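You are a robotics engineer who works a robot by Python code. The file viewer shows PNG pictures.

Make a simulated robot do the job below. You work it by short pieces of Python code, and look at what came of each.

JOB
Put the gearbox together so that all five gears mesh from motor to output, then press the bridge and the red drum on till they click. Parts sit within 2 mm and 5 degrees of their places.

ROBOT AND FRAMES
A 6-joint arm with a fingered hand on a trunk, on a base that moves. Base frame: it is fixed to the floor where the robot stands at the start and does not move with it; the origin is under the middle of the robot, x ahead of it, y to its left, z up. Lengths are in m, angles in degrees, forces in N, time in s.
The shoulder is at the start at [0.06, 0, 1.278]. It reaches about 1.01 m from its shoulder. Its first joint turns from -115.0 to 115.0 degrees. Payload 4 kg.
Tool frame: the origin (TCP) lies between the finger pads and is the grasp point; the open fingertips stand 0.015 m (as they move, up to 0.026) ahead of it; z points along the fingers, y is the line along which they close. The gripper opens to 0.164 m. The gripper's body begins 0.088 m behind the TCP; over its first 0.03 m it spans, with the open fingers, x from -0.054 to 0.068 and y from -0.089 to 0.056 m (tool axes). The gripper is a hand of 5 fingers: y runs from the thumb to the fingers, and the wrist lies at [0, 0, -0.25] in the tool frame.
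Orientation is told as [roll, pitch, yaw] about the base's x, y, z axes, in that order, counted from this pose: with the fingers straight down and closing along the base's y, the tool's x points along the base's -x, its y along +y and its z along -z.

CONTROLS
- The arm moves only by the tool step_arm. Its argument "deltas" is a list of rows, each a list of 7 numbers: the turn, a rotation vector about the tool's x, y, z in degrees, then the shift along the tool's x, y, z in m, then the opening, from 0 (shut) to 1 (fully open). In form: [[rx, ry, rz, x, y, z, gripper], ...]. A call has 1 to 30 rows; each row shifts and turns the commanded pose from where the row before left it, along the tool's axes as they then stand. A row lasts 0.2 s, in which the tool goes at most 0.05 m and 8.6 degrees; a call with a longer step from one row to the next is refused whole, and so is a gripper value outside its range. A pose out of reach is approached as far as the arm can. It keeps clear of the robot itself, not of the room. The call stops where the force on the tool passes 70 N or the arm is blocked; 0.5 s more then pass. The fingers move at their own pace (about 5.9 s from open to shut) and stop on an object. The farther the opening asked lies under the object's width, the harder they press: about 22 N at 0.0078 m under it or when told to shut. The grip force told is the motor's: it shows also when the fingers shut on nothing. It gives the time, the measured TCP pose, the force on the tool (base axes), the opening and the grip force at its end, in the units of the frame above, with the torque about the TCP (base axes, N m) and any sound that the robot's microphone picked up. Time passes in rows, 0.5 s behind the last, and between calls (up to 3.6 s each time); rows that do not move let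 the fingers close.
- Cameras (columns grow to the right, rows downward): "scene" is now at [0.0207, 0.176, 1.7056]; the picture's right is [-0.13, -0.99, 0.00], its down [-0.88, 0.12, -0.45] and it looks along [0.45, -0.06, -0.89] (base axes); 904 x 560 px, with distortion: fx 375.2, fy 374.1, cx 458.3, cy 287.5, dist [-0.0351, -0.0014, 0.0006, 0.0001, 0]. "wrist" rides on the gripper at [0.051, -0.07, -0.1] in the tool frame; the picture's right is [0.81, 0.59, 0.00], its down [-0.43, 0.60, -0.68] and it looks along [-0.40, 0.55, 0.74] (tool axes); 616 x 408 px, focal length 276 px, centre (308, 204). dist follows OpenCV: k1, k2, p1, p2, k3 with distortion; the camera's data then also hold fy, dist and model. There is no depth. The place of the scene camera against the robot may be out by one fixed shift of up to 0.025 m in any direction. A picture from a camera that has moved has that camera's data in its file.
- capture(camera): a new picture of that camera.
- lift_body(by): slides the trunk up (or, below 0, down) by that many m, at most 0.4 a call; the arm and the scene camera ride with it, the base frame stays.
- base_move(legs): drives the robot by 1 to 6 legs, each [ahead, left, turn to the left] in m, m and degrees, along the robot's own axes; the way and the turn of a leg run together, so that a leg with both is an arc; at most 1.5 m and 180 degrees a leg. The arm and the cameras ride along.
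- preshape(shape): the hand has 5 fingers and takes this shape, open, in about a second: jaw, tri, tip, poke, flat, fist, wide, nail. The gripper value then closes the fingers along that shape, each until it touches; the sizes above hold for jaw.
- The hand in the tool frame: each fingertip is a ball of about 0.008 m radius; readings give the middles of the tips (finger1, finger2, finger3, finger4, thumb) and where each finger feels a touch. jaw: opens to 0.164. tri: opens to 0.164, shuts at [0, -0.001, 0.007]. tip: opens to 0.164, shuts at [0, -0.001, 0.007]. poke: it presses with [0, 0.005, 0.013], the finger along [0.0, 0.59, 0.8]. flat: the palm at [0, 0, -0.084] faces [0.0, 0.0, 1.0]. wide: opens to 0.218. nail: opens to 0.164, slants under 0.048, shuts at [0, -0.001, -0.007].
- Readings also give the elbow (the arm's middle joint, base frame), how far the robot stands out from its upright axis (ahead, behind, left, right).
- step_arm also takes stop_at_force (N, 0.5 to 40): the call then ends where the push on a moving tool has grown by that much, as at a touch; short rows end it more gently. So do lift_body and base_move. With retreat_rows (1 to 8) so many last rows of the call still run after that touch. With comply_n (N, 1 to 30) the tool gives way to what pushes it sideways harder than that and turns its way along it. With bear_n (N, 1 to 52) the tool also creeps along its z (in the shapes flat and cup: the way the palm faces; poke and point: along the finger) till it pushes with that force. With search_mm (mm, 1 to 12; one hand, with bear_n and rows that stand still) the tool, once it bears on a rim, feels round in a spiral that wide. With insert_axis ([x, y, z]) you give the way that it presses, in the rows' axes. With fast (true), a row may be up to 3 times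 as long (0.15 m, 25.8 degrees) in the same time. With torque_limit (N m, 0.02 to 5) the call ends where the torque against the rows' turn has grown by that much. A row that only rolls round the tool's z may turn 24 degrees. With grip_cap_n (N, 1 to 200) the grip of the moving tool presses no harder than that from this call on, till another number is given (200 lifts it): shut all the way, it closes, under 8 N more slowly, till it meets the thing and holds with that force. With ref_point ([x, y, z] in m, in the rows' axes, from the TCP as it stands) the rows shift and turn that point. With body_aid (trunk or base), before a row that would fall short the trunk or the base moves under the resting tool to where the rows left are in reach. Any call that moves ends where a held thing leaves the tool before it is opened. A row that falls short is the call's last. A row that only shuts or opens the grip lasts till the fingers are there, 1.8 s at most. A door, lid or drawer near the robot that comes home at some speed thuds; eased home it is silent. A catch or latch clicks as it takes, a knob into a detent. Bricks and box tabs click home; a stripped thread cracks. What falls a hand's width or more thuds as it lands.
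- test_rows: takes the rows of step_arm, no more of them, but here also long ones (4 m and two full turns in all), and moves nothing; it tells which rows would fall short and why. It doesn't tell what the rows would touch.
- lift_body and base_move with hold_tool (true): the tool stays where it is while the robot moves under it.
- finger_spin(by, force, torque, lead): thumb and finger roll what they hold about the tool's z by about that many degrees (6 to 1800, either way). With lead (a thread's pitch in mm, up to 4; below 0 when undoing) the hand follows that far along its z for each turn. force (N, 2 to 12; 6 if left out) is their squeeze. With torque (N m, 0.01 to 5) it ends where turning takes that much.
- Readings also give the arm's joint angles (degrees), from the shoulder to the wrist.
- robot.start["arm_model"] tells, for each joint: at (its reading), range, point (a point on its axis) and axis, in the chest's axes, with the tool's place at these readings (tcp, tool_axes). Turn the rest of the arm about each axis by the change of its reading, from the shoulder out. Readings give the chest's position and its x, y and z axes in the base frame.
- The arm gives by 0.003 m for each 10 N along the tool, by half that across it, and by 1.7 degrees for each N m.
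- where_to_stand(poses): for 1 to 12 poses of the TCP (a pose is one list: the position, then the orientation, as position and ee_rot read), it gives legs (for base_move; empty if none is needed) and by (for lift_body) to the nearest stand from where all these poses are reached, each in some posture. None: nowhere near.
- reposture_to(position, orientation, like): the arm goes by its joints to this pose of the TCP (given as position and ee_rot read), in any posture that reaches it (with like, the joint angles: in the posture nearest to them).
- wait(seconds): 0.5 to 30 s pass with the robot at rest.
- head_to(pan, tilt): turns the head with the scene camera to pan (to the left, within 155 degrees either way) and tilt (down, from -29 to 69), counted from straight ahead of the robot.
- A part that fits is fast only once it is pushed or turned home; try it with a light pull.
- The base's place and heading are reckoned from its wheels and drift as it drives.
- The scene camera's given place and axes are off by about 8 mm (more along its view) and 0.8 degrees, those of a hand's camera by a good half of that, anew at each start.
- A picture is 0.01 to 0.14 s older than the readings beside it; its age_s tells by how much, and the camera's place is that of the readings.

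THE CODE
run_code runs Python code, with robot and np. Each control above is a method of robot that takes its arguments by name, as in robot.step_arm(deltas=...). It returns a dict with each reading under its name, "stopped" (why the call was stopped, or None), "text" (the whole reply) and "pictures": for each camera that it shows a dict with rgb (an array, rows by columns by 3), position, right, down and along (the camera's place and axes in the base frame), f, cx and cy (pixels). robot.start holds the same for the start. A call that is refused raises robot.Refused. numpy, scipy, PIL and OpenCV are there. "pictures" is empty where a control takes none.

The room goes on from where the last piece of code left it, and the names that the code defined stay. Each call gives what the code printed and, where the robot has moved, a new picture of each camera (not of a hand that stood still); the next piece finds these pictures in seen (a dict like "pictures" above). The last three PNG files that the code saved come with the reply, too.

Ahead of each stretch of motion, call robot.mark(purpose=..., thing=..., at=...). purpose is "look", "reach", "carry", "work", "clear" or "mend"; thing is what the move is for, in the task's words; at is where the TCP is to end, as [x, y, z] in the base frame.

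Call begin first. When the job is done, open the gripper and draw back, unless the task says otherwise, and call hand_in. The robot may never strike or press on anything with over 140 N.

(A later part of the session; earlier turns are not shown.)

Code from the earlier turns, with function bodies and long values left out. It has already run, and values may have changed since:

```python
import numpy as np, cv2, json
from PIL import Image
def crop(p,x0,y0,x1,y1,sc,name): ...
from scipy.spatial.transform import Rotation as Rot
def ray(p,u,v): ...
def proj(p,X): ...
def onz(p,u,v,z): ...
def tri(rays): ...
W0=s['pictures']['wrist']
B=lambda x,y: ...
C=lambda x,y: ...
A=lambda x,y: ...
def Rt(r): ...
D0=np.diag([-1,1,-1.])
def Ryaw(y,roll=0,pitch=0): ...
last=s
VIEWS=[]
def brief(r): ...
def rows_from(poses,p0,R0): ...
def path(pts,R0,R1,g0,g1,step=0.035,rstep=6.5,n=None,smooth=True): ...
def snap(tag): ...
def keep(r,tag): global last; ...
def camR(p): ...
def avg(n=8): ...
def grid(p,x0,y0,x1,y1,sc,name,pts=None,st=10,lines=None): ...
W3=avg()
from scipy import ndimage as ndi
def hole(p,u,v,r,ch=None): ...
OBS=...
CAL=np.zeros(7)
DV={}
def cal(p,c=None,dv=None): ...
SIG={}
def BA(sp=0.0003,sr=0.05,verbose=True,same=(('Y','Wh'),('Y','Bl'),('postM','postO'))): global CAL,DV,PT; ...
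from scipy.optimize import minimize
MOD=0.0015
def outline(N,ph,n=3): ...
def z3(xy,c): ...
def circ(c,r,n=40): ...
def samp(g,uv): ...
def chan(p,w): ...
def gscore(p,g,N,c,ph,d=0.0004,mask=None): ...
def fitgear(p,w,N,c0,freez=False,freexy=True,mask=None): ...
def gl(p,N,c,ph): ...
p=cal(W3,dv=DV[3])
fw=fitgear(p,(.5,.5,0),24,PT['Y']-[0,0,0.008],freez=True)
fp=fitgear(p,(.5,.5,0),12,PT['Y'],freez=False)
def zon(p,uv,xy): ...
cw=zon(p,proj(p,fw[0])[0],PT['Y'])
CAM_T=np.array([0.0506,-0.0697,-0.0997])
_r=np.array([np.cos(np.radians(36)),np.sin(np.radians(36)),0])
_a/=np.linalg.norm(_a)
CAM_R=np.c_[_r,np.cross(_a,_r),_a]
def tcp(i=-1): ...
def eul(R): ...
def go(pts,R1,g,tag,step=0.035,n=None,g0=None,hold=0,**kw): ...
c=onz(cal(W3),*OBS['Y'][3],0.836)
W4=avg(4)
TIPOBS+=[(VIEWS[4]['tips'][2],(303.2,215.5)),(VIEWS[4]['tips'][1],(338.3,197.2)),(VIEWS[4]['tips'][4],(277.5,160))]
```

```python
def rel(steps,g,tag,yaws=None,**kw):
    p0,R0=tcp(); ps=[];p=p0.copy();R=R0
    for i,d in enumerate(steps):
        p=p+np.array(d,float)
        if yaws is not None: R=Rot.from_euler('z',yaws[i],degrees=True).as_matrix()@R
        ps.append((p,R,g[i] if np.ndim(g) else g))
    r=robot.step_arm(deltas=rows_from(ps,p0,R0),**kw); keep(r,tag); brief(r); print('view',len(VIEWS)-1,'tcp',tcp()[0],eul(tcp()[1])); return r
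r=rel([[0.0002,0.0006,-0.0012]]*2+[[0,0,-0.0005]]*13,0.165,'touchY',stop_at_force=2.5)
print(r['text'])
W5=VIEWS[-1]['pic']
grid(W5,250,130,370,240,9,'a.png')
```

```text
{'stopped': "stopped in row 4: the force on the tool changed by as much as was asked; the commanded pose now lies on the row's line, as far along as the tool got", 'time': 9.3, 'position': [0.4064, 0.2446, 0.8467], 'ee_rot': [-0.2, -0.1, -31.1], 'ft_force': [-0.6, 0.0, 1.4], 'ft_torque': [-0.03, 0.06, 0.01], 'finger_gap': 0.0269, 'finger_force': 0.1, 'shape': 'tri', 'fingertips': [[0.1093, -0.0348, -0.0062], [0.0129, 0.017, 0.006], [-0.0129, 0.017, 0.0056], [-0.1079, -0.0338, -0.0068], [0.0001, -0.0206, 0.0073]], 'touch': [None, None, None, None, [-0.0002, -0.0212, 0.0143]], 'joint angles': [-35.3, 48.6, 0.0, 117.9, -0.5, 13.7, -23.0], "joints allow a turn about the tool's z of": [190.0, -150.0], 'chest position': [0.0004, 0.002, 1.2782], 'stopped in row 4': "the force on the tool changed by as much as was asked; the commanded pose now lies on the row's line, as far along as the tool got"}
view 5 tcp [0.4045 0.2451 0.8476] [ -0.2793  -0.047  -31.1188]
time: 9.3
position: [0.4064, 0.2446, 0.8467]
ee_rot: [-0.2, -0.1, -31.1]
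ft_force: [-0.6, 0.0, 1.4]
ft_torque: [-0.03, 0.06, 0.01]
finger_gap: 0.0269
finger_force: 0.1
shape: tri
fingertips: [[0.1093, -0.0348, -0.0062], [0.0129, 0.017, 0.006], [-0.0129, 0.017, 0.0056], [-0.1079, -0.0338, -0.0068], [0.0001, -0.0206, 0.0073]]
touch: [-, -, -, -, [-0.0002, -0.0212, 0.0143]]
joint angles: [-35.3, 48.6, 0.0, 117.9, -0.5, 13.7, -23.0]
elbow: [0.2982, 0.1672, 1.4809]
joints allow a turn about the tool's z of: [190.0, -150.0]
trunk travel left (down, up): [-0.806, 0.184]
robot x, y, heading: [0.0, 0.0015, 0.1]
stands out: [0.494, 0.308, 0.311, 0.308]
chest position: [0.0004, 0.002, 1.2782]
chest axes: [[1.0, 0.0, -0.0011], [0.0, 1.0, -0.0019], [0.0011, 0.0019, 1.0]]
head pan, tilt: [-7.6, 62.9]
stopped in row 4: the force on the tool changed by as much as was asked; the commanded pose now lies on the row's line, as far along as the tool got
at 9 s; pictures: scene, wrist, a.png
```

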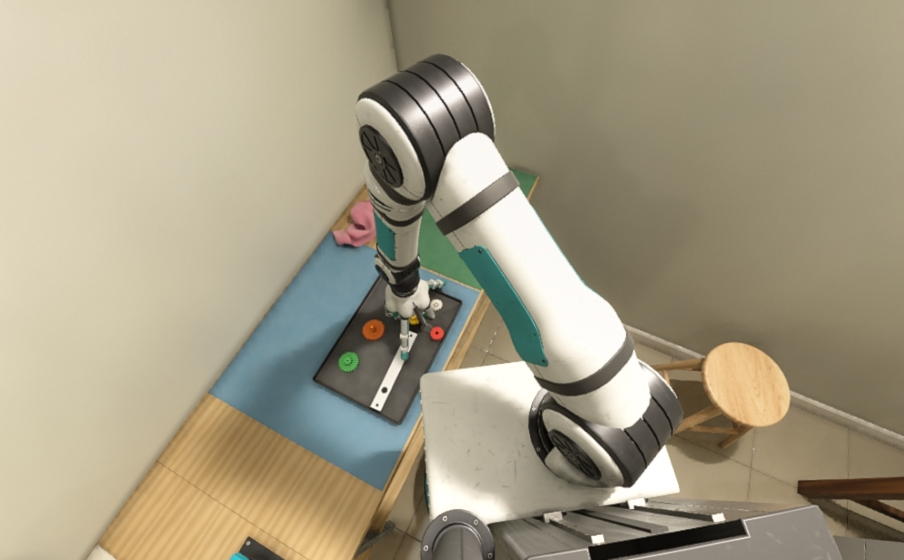

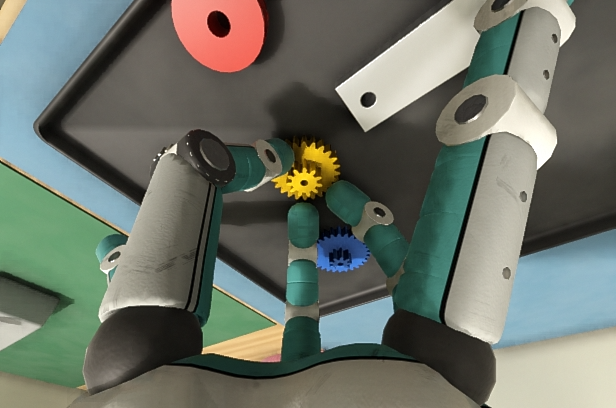

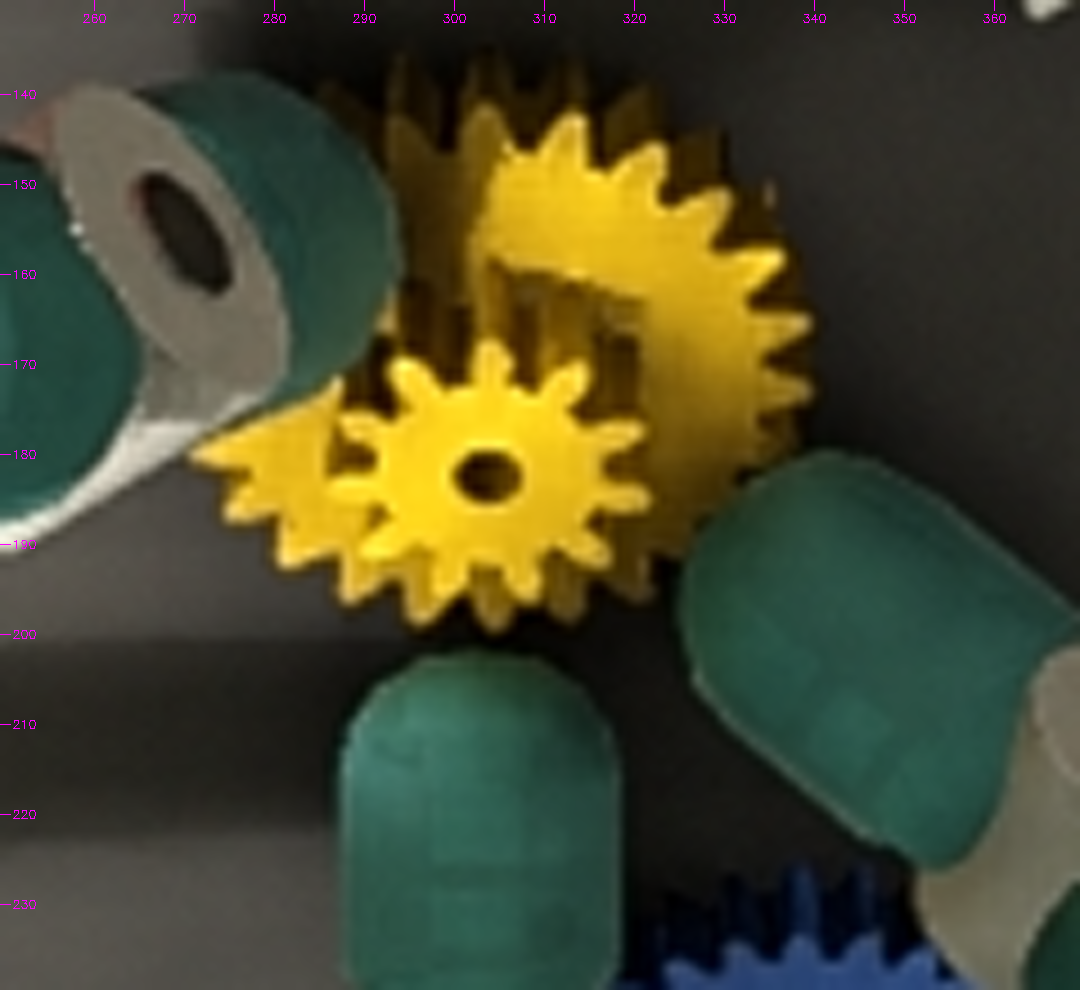

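```python
def toolcam(p,c=None):
    c=CAL if c is None else c
    M=CAM_R@Rot.from_rotvec(c[:3]).as_matrix();T=CAM_T+CAM_R@c[3:6]
    # frame: tool origin, axes as base at yaw 0 (z up)
    M=D0@M;T=D0@T
    q=dict(p);q.update(position=T,right=M[:,0],down=M[:,1],along=M[:,2],f=p['f']*(1+c[6]),cx=p['cx']-.5,cy=p['cy']-.5);return q
W5=avg(4);VIEWS[5]['pic']=W5
OBS['Y'][5]=hole(W5,303.6,182.4,7); OBS['b1'][5]=hole(W5,368,99.5,13); OBS['Rd'][5]=hole(W5,219,24,20,ch=0)
SIG['b1']=SIG['Rd']=0.3
TIPOBS=TIPOBS[:4]+[(VIEWS[5]['tips'][2],(302.9,217.3)),(VIEWS[5]['tips'][1],(341.8,196.5)),(VIEWS[5]['tips'][4],(275,157))]
BA(sp=0.0005)
for z in(-0.005,-0.007,-0.009,-0.011): print(onz(toolcam(W5),*OBS['Y'][5],z))
print(fitgear(toolcam(W5),(.5,.5,-.5),24,onz(toolcam(W5),*OBS['Y'][5],-0.008)-[0,0,0.008],freez=True))
r=robot.wait(seconds=0.5); brief(r)
```

```text
[array([0.3253, 0.212 , 0.9476]), array([0.3253, 0.212 , 0.9476]), array([0.3253, 0.212 , 0.9476])]
(303.6, 182.4) [303.68 182.52] size 7.333333333333333 5.666666666666667
(368, 99.5) [367.6   99.18] size 15.5 15.333333333333334
(219, 24) [218.34  23.58] size 23.166666666666668 26.5
Y [0.405  0.246  0.8377] {1: [-0.1, 0.1], 2: [0.1, 0.1], 3: [0.1, 0.1], 4: [-0.2, -0.1], 5: [-0.0, -0.2]}
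Wh [0.4331 0.1866 0.8377] {1: [0.0, -0.0], 2: [-0.0, 0.0]}
Bl [0.461  0.2966 0.8376] {1: [0.0, -0.1], 3: [-0.0, 0.1]}
Rd [0.3532 0.1922 0.8364] {1: [-0.1, 0.0], 2: [0.1, -0.3], 4: [0.1, -0.0], 5: [-0.1, 0.2]}
b1 [0.3574 0.2563 0.8301] {2: [-0.4, -0.3], 3: [-0.7, -0.7], 4: [0.7, 0.2], 5: [0.2, 0.4]}
postM [0.6294 0.0599 0.8959] {0: [-0.0, -0.4], 2: [0.1, 0.1]}
s1 [0.6645 0.0324 0.8633] {0: [0.0, -0.5], 2: [0.0, 0.2]}
motor [0.6397 0.0332 0.8571] {0: [-0.1, 0.5], 2: [-0.0, -0.2]}
postO [ 0.7846 -0.0346  0.8959] {0: [0.1, -0.0], 1: [-0.1, 0.1]}
s5 [ 0.7542 -0.0148  0.8939] {0: [-0.0, 0.2], 1: [0.0, -0.1]}
s4 [ 0.7203 -0.0144  0.8851] {0: [0.0, -0.4], 1: [-0.0, 0.3]}
cMB [0.6376 0.0937 0.8466] {0: [0.0, -0.1], 2: [0.0, 0.0]}
cOF [ 0.7648 -0.0872  0.8442] {0: [-0.0, 0.3], 1: [0.0, -0.2]}
tip [0.6164 0.2235]
tip [-0.3578  0.0705]
tip [-0.8163 -0.0543]
tip [-0.5904  1.1764]
tip [-0.6478 -0.3656]
tip [ 0.3426 -0.4401]
tip [ 1.6876 -0.1733]
0 [-0.02  0.02  0.  ] [-0.17 -0.14 -0.22]
1 [ 0.01 -0.03 -0.01] [0.44 0.23 0.13]
2 [-0.01  0.01  0.03] [-0.87 -0.1   0.32]
3 [-0.01 -0.02  0.02] [ 0.06 -0.46  0.52]
4 [ 0.    0.02 -0.03] [-0.35 -0.11 -0.09]
5 [ 0.01  0.   -0.  ] [ 0.96  0.65 -0.73]
cost 26.412699235784633 rot [ 0.1748 -0.1371 -0.323 ] [0.1808 0.1904 0.2317] t [ 2.8308  0.5887 -3.0319] [0.5641 0.5373 1.2993] f -0.0017822632074790674 0.004510291770030149
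[-0.0024 -0.0024 -0.005 ]
[-0.0015 -0.0012 -0.007 ]
[-0.0005  0.0001 -0.009 ]
[ 0.0004  0.0013 -0.011 ]
(array([-0.0004,  0.0003, -0.0177]), np.float64(9.519724659112715), np.float64(16.91273649551109))
{'stopped': None, 'time': 9.8, 'position': [0.4064, 0.2447, 0.8468], 'ee_rot': [-0.2, -0.1, -31.1], 'ft_force': [-1.0, 0.4, 1.4], 'mean force': [-0.55, -0.03, 2.08], 'ft_torque': [-0.06, 0.05, -0.02], 'finger_gap': 0.0269, 'finger_force': 0.0, 'shape': 'tri', 'fingertips': [[0.1093, -0.0348, -0.0062], [0.0129, 0.017, 0.006], [-0.0129, 0.017, 0.0056], [-0.1079, -0.0338, -0.0068], [0.0001, -0.0206, 0.0073]], 'touch': [None, None, None, None, [-0.0002, -0.0202, 0.0143]], 'joint angles': [-35.3, 48.6, 0.0, 117.8, -0.6, 13.7, -23.0], 'chest position': [0.0004, 0.002, 1.2782]}
at 10 s; pictures: scene, wrist
```

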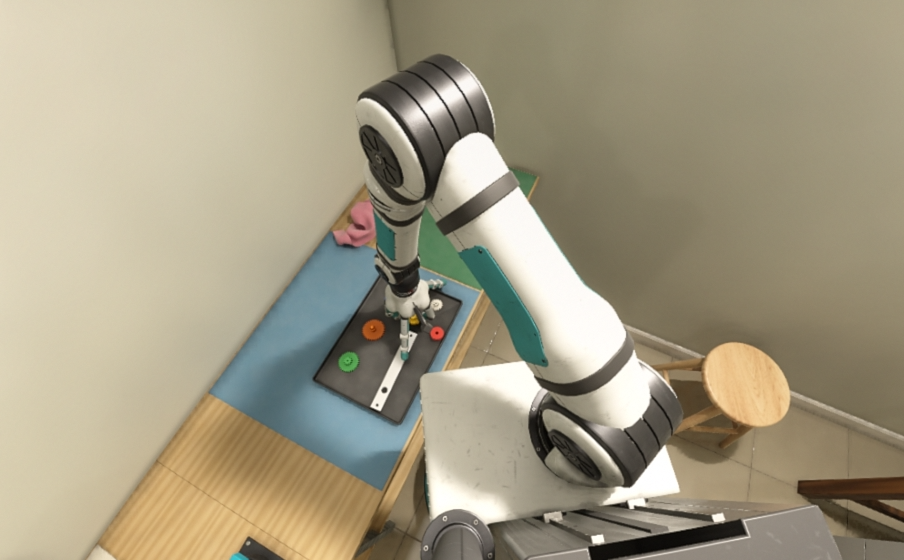

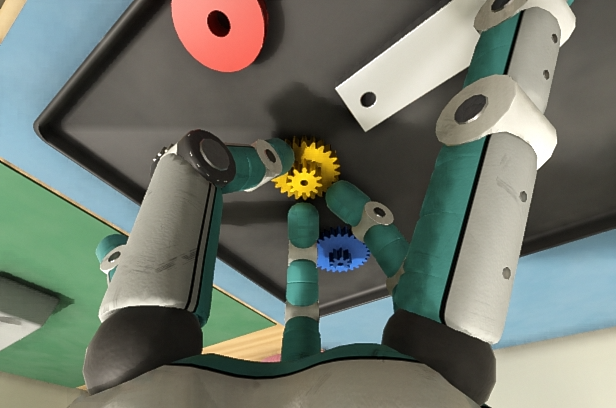

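```python
r=rel([[0,0,0]]*5,0.0,'gripY',bear_n=3,grip_cap_n=10)
W6=avg(4);VIEWS[-1]['pic']=W6
grid(W6,250,130,370,240,9,'a.png')
```

```text
{'stopped': None, 'time': 11.8, 'position': [0.4065, 0.2446, 0.8478], 'ee_rot': [-0.1, -0.1, -31.1], 'ft_force': [0.6, 0.1, 3.4], 'mean force': [-0.29, -0.28, 3.16], 'ft_torque': [0.01, -0.01, 0.06], 'finger_gap': 0.0194, 'finger_force': 9.9, 'shape': 'tri', 'fingertips': [[0.0956, -0.0301, 0.0033], [0.0117, 0.0168, 0.0071], [-0.0096, 0.0139, 0.0069], [-0.0951, -0.031, 0.0034], [-0.0007, -0.0188, 0.0065]], 'touch': [None, [0.0138, 0.0143, 0.0155], [-0.0093, 0.0147, 0.0157], None, [0.0026, -0.0205, 0.0171]], 'joint angles': [-35.3, 48.5, 0.0, 117.9, -0.4, 13.7, -23.2], "joints allow a turn about the tool's z of": [190.0, -150.0], 'chest position': [0.0004, 0.002, 1.2782]}
view 6 tcp [0.4067 0.2454 0.8478] [ -0.0364  -0.0851 -31.1442]
[array([0.3273, 0.212 , 0.9475]), array([0.3273, 0.212 , 0.9475]), array([0.3273, 0.212 , 0.9475])]
at 12 s; pictures: scene, wrist, a.png
```

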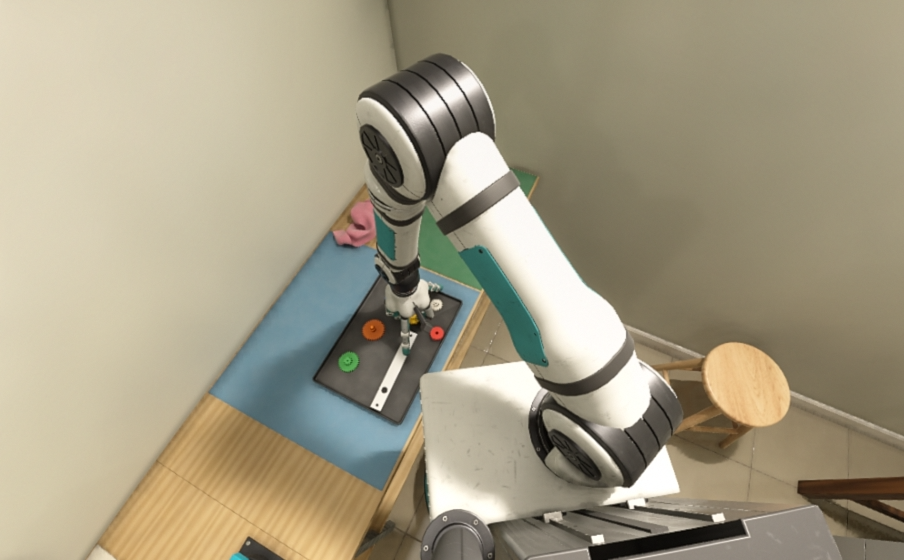

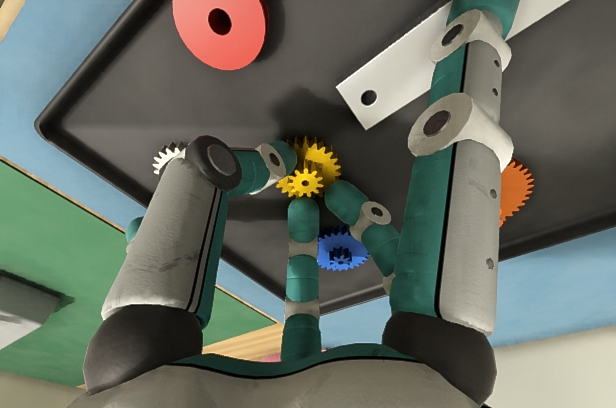

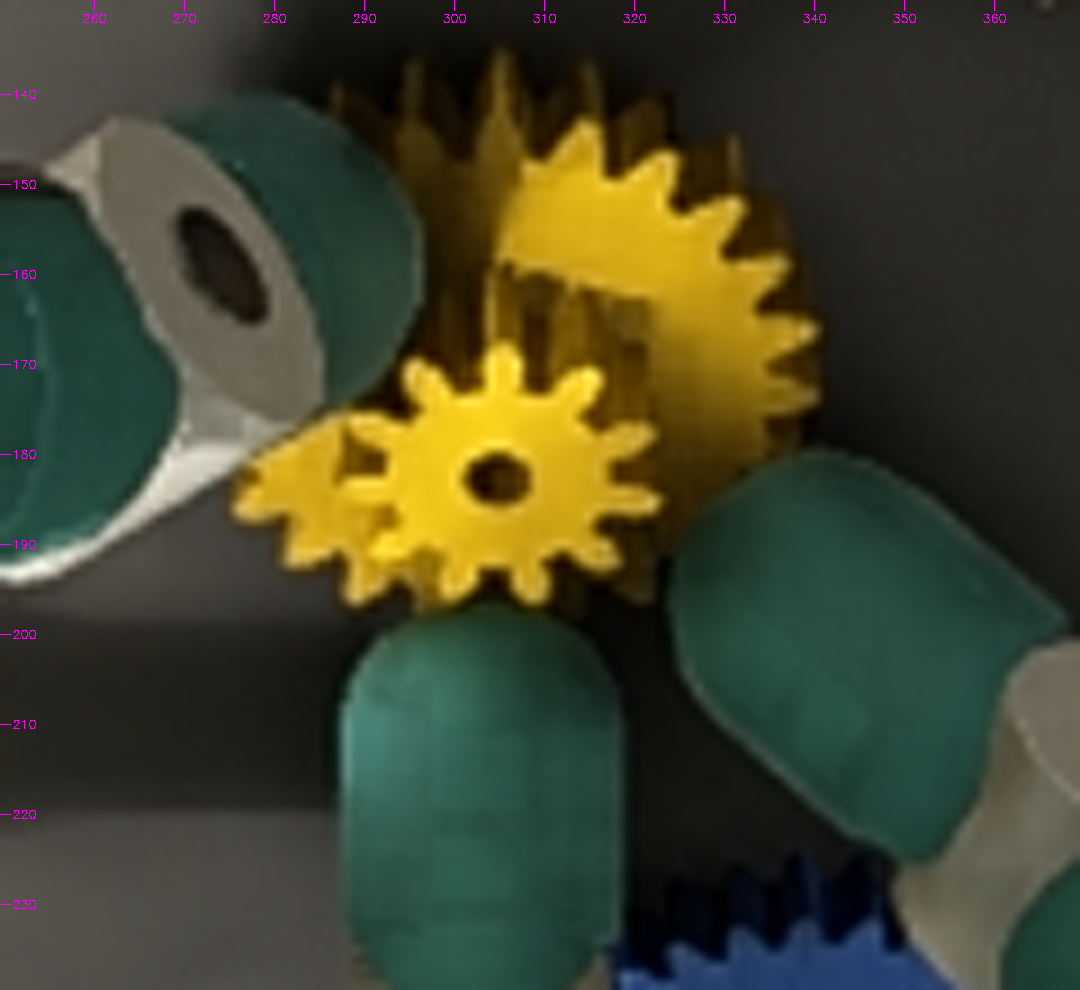

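```python
robot.mark(purpose='carry',thing='yellow gear',at=[0.665,0.032,0.875])
r=rel([[0,0,0.0003]]*3+[[0,0,0]]*2,0.0,'ease')
W=avg(4);VIEWS[-1]['pic']=W
grid(W,250,130,370,240,9,'a.png')
```

```text
{'stopped': None, 'time': 12.9, 'position': [0.4062, 0.2446, 0.8479], 'ee_rot': [-0.1, -0.1, -31.1], 'ft_force': [0.2, 0.8, 0.7], 'mean force': [0.03, 0.34, 0.7], 'ft_torque': [0.01, -0.02, 0.0], 'finger_gap': 0.0196, 'finger_force': 10.0, 'shape': 'tri', 'fingertips': [[0.0956, -0.0301, 0.0033], [0.0117, 0.0168, 0.0071], [-0.0096, 0.0139, 0.0069], [-0.0951, -0.031, 0.0034], [-0.0007, -0.0188, 0.0065]], 'touch': [None, [0.0139, 0.0143, 0.0159], [-0.0085, 0.0143, 0.0159], None, [0.003, -0.0206, 0.0161]], 'joint angles': [-35.3, 48.4, 0.0, 118.0, -0.5, 13.7, -23.1], "joints allow a turn about the tool's z of": [190.0, -150.0], 'chest position': [0.0006, 0.0021, 1.2782]}
view 7 tcp [0.4065 0.2455 0.848 ] [ -0.0598  -0.0955 -31.1584]
[array([0.327 , 0.2122, 0.9477]), array([0.327 , 0.2122, 0.9477]), array([0.327 , 0.2122, 0.9477])]
at 13 s; pictures: scene, wrist, a.png
```

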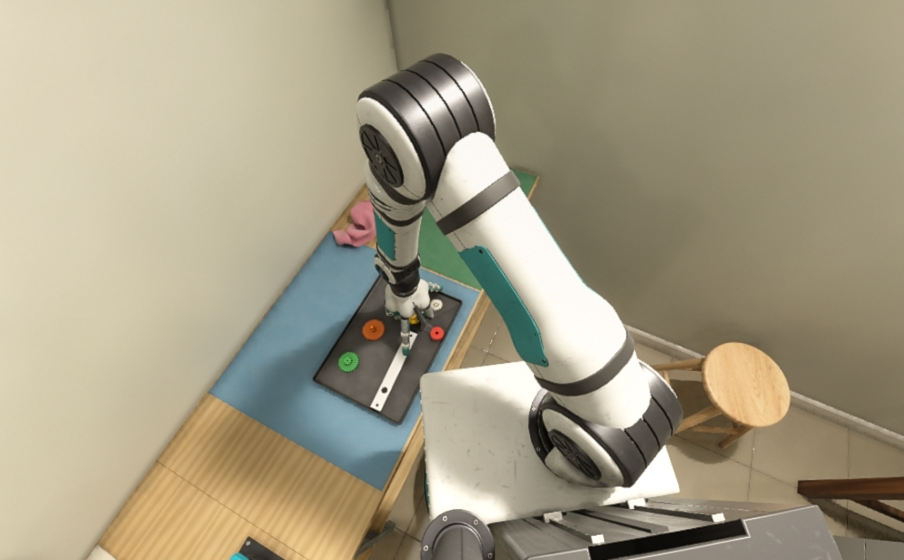

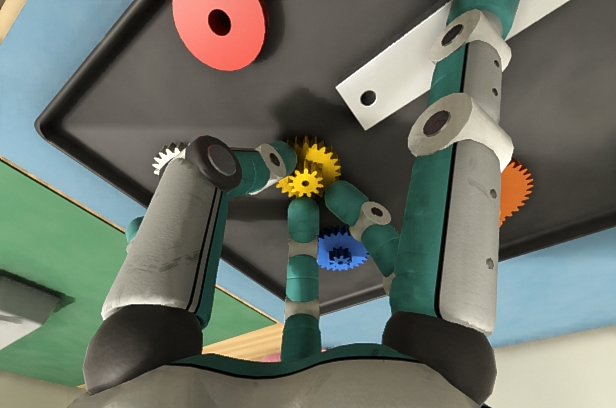

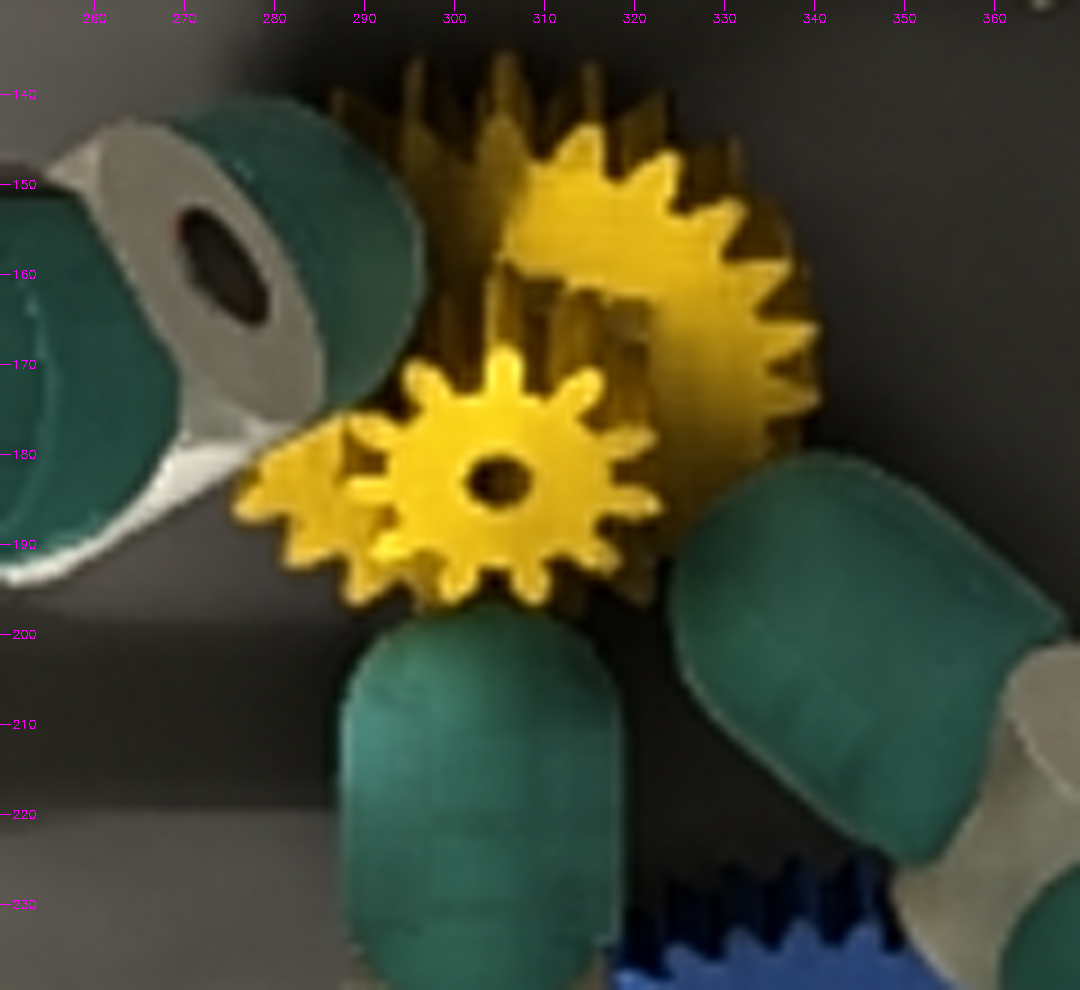

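```python
r=rel([[0,0,0.0005]]*2+[[0,0,0.001],[0,0,0.002],[0,0,0.002]],0.0,'lift')
W=avg(4);VIEWS[-1]['pic']=W
grid(W,250,130,370,240,9,'a.png')
```

```text
{'stopped': None, 'time': 14.2, 'position': [0.4069, 0.2441, 0.8531], 'ee_rot': [-0.1, -0.1, -31.1], 'ft_force': [-0.4, 0.6, -0.2], 'ft_torque': [-0.01, 0.01, -0.04], 'finger_gap': 0.0195, 'finger_force': 9.9, 'shape': 'tri', 'fingertips': [[0.0951, -0.0293, 0.0033], [0.0117, 0.0168, 0.0071], [-0.0096, 0.0139, 0.0069], [-0.0951, -0.031, 0.0034], [-0.0007, -0.0188, 0.0065]], 'touch': [None, [0.0138, 0.0134, 0.0165], [-0.0094, 0.0136, 0.0155], None, [0.0028, -0.0213, 0.0158]], 'joint angles': [-35.2, 47.5, 0.0, 118.5, -0.5, 14.1, -23.2], "joints allow a turn about the tool's z of": [190.0, -150.0], 'chest position': [0.0006, 0.0021, 1.2782]}
view 8 tcp [0.406  0.2452 0.8526] [ -0.2485  -0.1161 -31.1205]
[array([0.3267, 0.2122, 0.9525]), array([0.3267, 0.2122, 0.9525]), array([0.3267, 0.2122, 0.9525])]
at 14 s; pictures: scene, wrist, a.png
```

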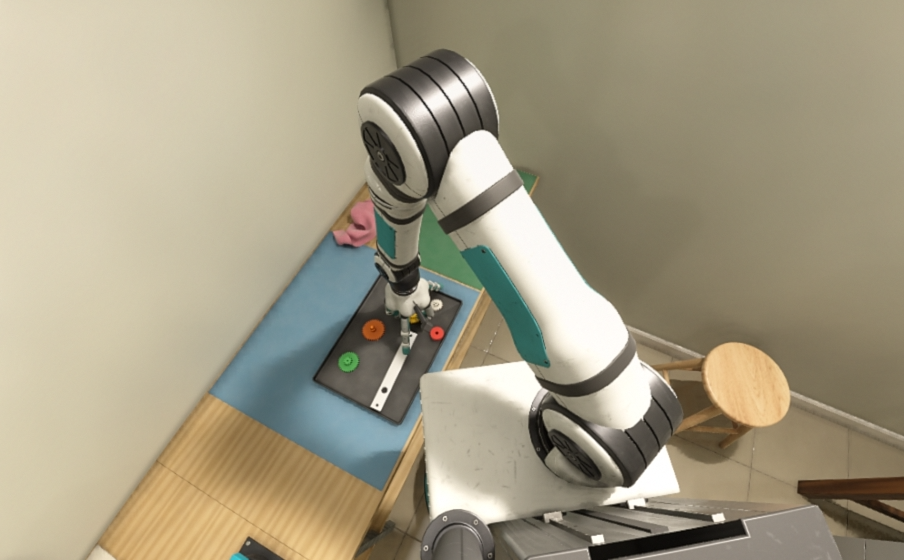

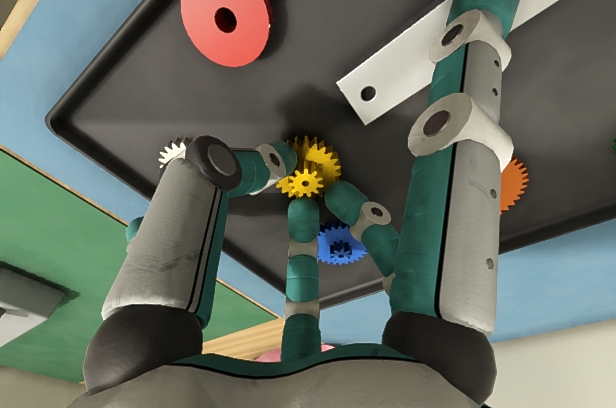

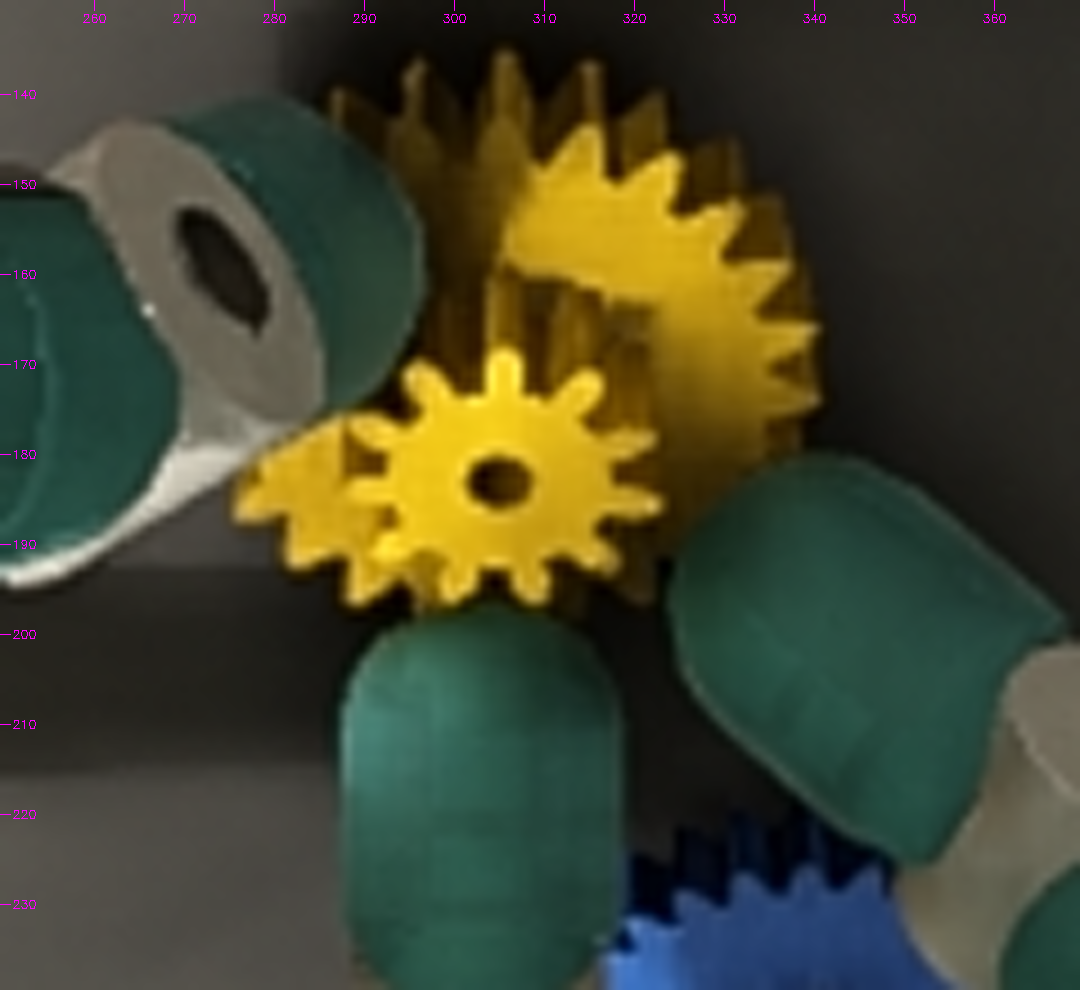

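```python
def virt(pos,R):
    q=dict(VIEWS[-1]['pic']);M=R@CAM_R;q.update(position=np.array(pos)+R@CAM_T,right=M[:,0],down=M[:,1],along=M[:,2]);return cal(q)
p0=cal(W0,dv=DV[0])
SH={k:PT[k].copy() for k in('postM','motor','s1','s4','s5','postO')}
SH['s2']=onz(p0,257.5,160.8,0.8705);SH['s3']=onz(p0,242.6,172,0.878)
print(SH)
def preview(cands,name='a.png'):
    ims=[]
    for pos,y in cands:
        q=virt(pos,Ryaw(y));X=np.array(list(SH.values()))
        ims.append(grid(q,0,0,616,408,1,None,pts=proj(q,X),st=0,lines=[proj(q,[x,[x[0],x[1],0.846]]) for x in X]))
    Image.fromarray(np.vstack([np.hstack(ims[i:i+2]) for i in range(0,len(ims),2)])).save(name)
preview([((0.62,0.06,0.96),-31),((0.665,0.032,0.97),-31),((0.665,0.032,0.94),-31),((0.665,0.032,0.925),-31),((0.665,0.032,0.96),-45),((0.675,0.02,0.95),-31)])
```

```text
{'postM': array([0.6294, 0.0599, 0.8959]), 'motor': array([0.6397, 0.0332, 0.8571]), 's1': array([0.6645, 0.0324, 0.8633]), 's4': array([ 0.7203, -0.0144,  0.8851]), 's5': array([ 0.7542, -0.0148,  0.8939]), 'postO': array([ 0.7846, -0.0346,  0.8959]), 's2': array([0.676 , 0.0135, 0.8705]), 's3': array([0.7069, 0.0123, 0.878 ])}
at 14 s; pictures: a.png
```

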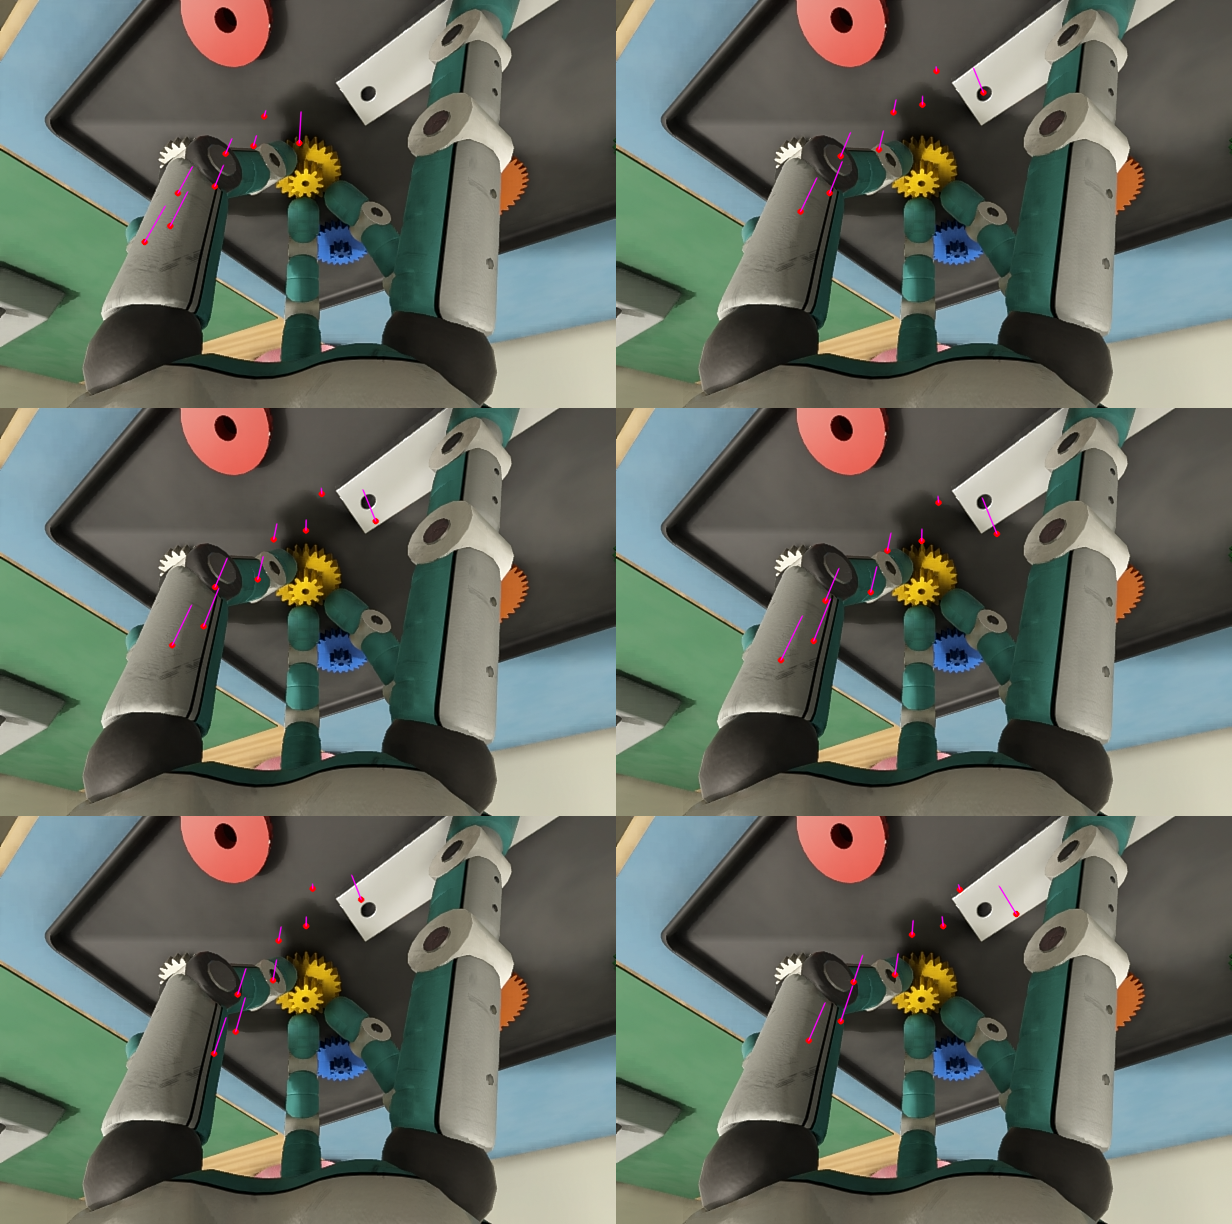

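```python
def avg(n=4):
    ps=[robot.capture(camera='wrist')['pictures']['wrist'] for _ in range(n)]
    q=dict(ps[-1]); q['rgb']=np.mean([p['rgb'] for p in ps],axis=0).round().astype(np.uint8); return q
def snap(tag):
    src=last
    VIEWS.append(dict(tag=tag,pic=avg(),pos=np.array(src['position']),rot=np.array(src['ee_rot']),tips=np.array(src['fingertips']),j=np.array(src['joint angles'])))
r=go([[0.41,0.245,0.93],[0.52,0.18,0.965],[0.635,0.085,0.962]],Ryaw(-31),0.0,'appY1')
r=go([0.6648,0.0326,0.935],Ryaw(-31),0.0,'appY2',n=6)
grid(VIEWS[-2]['pic'],170,60,350,200,6,'a.png')
grid(VIEWS[-1]['pic'],250,60,410,200,7,'b.png')
```

```text
{'stopped': 'stopped in row 12: the held thing left the tool; the commanded pose is now the measured one', 'time': 16.9, 'position': [0.6168, 0.101, 0.9637], 'ee_rot': [-0.2, 0.1, -31.0], 'ft_force': [-0.5, 0.3, -0.8], 'ft_torque': [0.01, 0.02, -0.03], 'finger_gap': 0.0092, 'finger_force': 0.1, 'shape': 'tri', 'fingertips': [[0.111, -0.0357, -0.0079], [0.009, 0.0115, 0.0062], [-0.0067, 0.0103, 0.0073], [-0.1097, -0.0348, -0.0087], [-0.0013, -0.012, 0.0072]], 'joint angles': [-10.3, 44.6, 0.0, 95.8, -0.1, 39.7, -48.6], "joints allow a turn about the tool's z of": [220.0, -120.0], 'chest position': [0.0029, 0.0025, 1.2781], 'heard': 'thud', 'stopped in row 12': 'the held thing left the tool; the commanded pose is now the measured one'}
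view 9 tcp [0.6166 0.1022 0.9633] [ -0.2349   0.0713 -31.0815]
{'stopped': None, 'time': 18.6, 'position': [0.6639, 0.0313, 0.9363], 'ee_rot': [-0.2, 0.0, -31.0], 'ft_force': [0.0, -0.2, 0.5], 'ft_torque': [0.0, -0.01, -0.03], 'finger_gap': 0.0001, 'finger_force': 3.6, 'shape': 'tri', 'fingertips': [[0.107, -0.0342, -0.0054], [0.0072, 0.0067, 0.0066], [-0.0048, 0.0041, 0.0105], [-0.1066, -0.0355, -0.0055], [-0.0013, -0.0058, 0.0069]], 'joint angles': [-3.0, 52.5, 0.0, 85.6, -0.2, 41.9, -55.8], "joints allow a turn about the tool's z of": [220.0, -110.0], 'chest position': [0.0027, 0.0025, 1.2781]}
view 10 tcp [0.6648 0.0331 0.9359] [ -0.1873   0.0513 -31.2097]
at 19 s; pictures: scene, wrist, a.png, b.png
```

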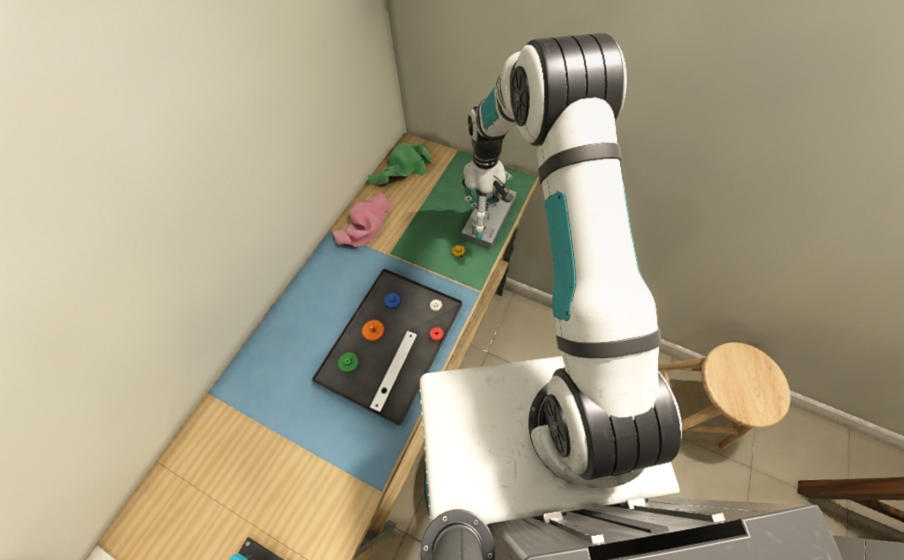

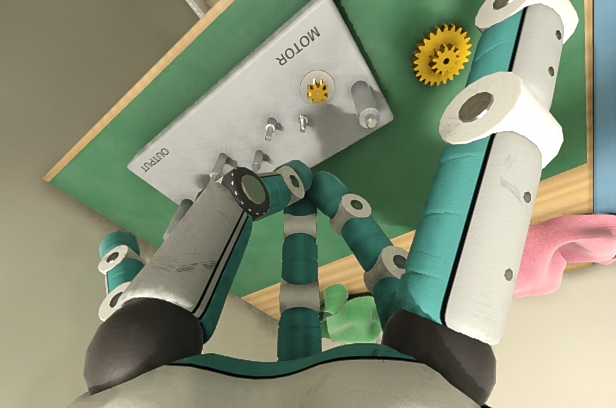

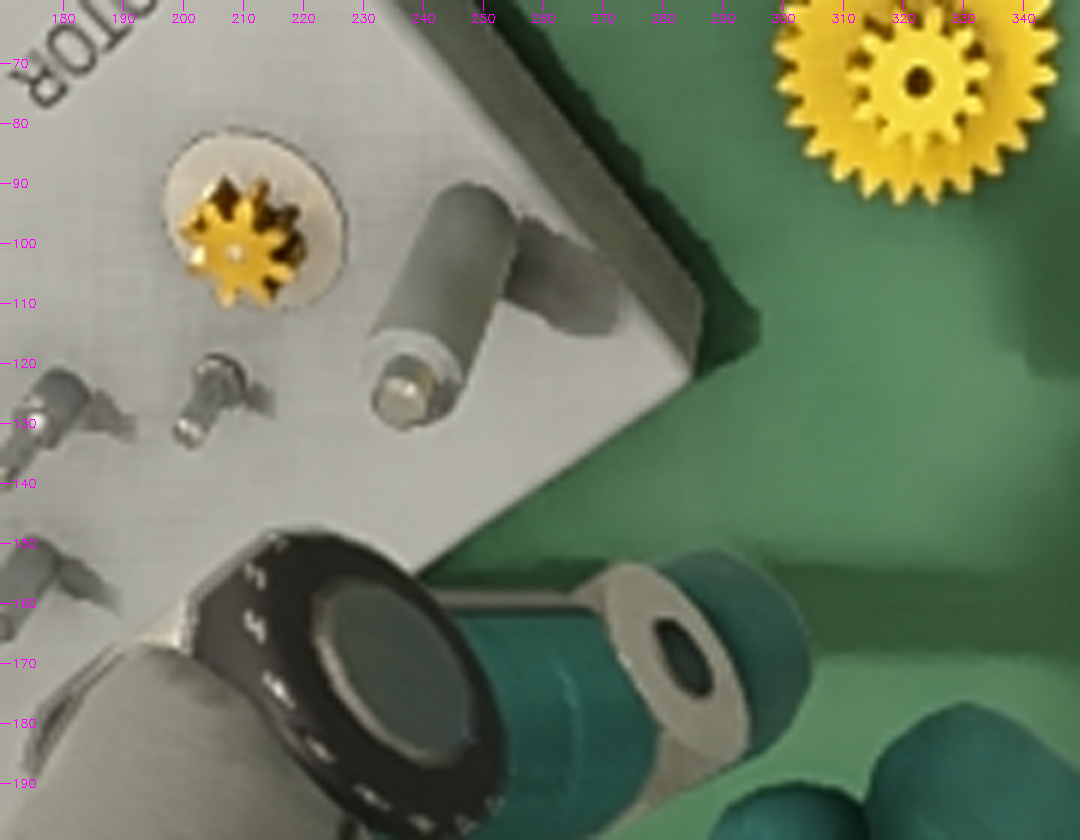

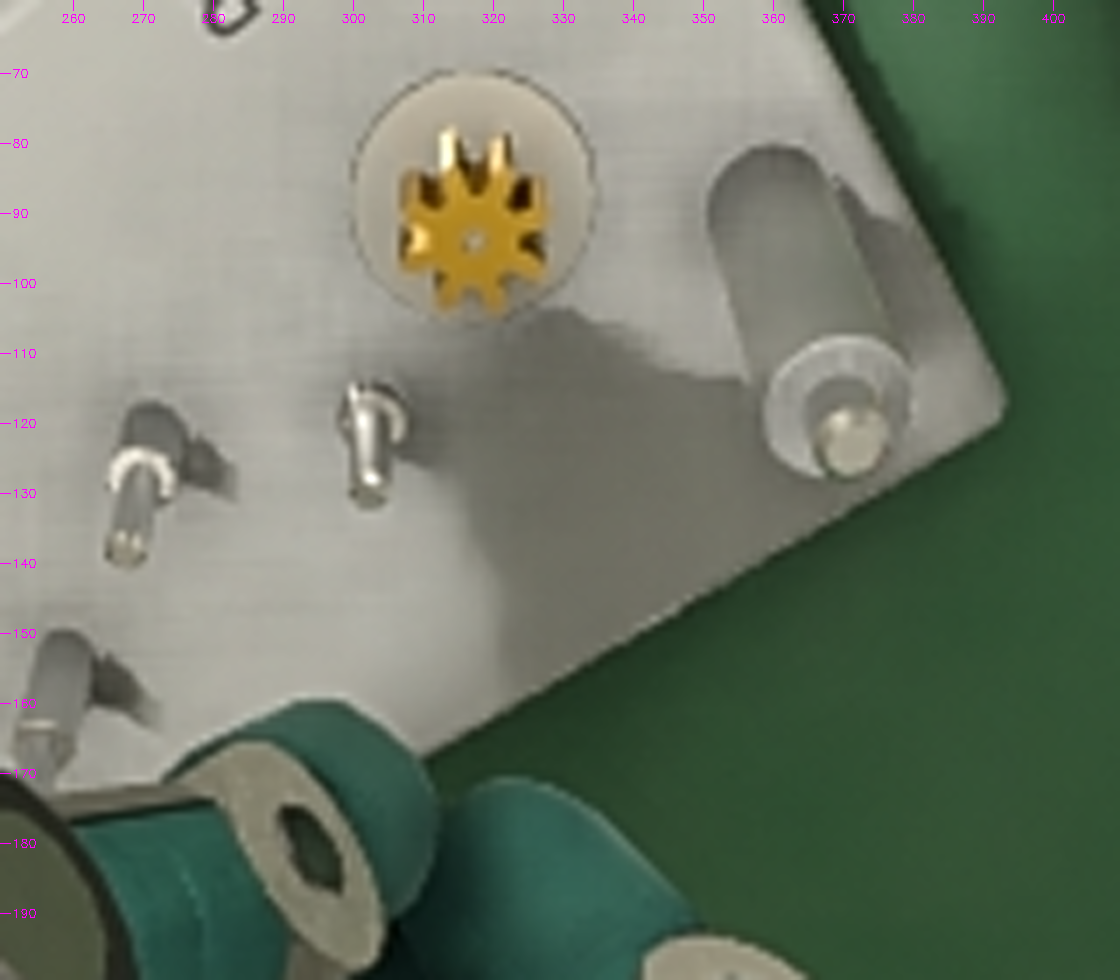

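```python
W9=VIEWS[9]['pic'];W10=VIEWS[10]['pic']
OBS['Y2']={9:hole(W9,322.5,73,5),10:hole(W10,446,62,5)};SIG['Y2']=0.15
OBS['motor'].update({9:(208.8,101.4),10:(317.3,93.9)});SIG['motor']=0.3
OBS['postM'].update({9:(235.9,126.6),10:(371.2,122.8)});SIG['postM']=0.3
OBS['s1'].update({9:(200.7,131.6),10:(302.1,129.5)});SIG['s1']=0.3
OBS['s2']={0:(257.5,160.8),10:(267.4,138.0)}
OBS['cMB'].update({9:(285,122),10:(394,118.8)})
BA(sp=0.0005)
grid(W9,100,60,300,200,6,'a.png')
grid(W10,400,15,490,100,10,'b.png')
```

```text
(322.5, 73) [322.6   73.23] size 4.333333333333333 4.833333333333333
(446, 62) [445.85  60.8 ] size 6.0 6.0
Y [0.4055 0.2459 0.8372] {1: [0.0, 0.1], 2: [0.1, 0.2], 3: [0.1, 0.1], 4: [-0.2, -0.1], 5: [-0.0, -0.2]}
Wh [0.434  0.1864 0.8372] {1: [-0.0, -0.0], 2: [0.0, -0.0]}
Bl [0.4616 0.297  0.8372] {1: [-0.0, -0.1], 3: [0.0, 0.0]}
Rd [0.3537 0.1918 0.8355] {1: [0.1, -0.0], 2: [-0.0, -0.4], 4: [0.1, 0.0], 5: [-0.0, 0.2]}
b1 [0.3578 0.2562 0.829 ] {2: [-0.3, -0.3], 3: [-0.7, -0.7], 4: [0.7, 0.2], 5: [0.2, 0.4]}
postM [0.6326 0.0593 0.8972] {0: [-0.3, -0.1], 2: [-0.0, 0.2], 9: [0.2, -0.1], 10: [-0.0, -0.0]}
s1 [0.6672 0.0318 0.8651] {0: [0.2, -0.4], 2: [0.0, 0.0], 9: [-0.1, 0.0], 10: [0.0, 0.1]}
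motor [0.6432 0.0324 0.8584] {0: [-0.3, 0.7], 2: [0.0, -0.1], 9: [-0.1, 0.0], 10: [0.0, -0.1]}
postO [ 0.7892 -0.0347  0.8972] {0: [0.2, 0.0], 1: [-0.1, 0.0]}
s5 [ 0.7588 -0.0148  0.8946] {0: [-0.0, 0.2], 1: [0.0, -0.1]}
s4 [ 0.7247 -0.0144  0.8852] {0: [0.0, -0.4], 1: [-0.0, 0.3]}
cMB [0.6412 0.0931 0.8472] {0: [-0.3, -0.0], 2: [-0.1, -0.1], 9: [0.2, 0.2], 10: [0.0, -0.2]}
cOF [ 0.7698 -0.0879  0.8449] {0: [-0.0, 0.2], 1: [0.0, -0.1]}
Y2 [0.5968 0.1075 0.8331] {9: [0.0, 0.0], 10: [-0.0, -0.0]}
s2 [0.6768 0.0113 0.8755] {0: [0.1, -0.1], 10: [-0.0, 0.0]}
tip [0.5863 0.048 ]
tip [-0.3613  0.4865]
tip [-0.5121 -0.0504]
tip [-0.7772  0.5739]
tip [-0.6482 -0.4508]
tip [ 0.36   -0.1234]
tip [ 1.9298 -0.1332]
0 [-0.02 -0.01 -0.02] [ 0.34 -0.34 -0.14]
1 [ 0.02 -0.01 -0.01] [0.19 0.33 0.42]
2 [0.   0.01 0.04] [-0.92  0.08  0.43]
3 [-0.01 -0.02  0.03] [ 0.13 -0.4   0.47]
4 [ 0.    0.01 -0.03] [-0.13 -0.2  -0.24]
5 [ 0.01  0.   -0.  ] [ 1.19  0.55 -0.89]
9 [ 0. -0. -0.] [-0.12  0.1  -0.03]
10 [-0.    0.02  0.01] [-0.55 -0.08 -0.14]
cost 34.84108013436271 rot [-0.0647 -0.3886 -0.7325] [0.1226 0.1187 0.1128] t [ 3.4528 -0.0466 -2.7334] [0.4065 0.4065 1.259 ] f -0.0056174614102333315 0.0037706926394586145
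at 19 s; pictures: a.png, b.png
```

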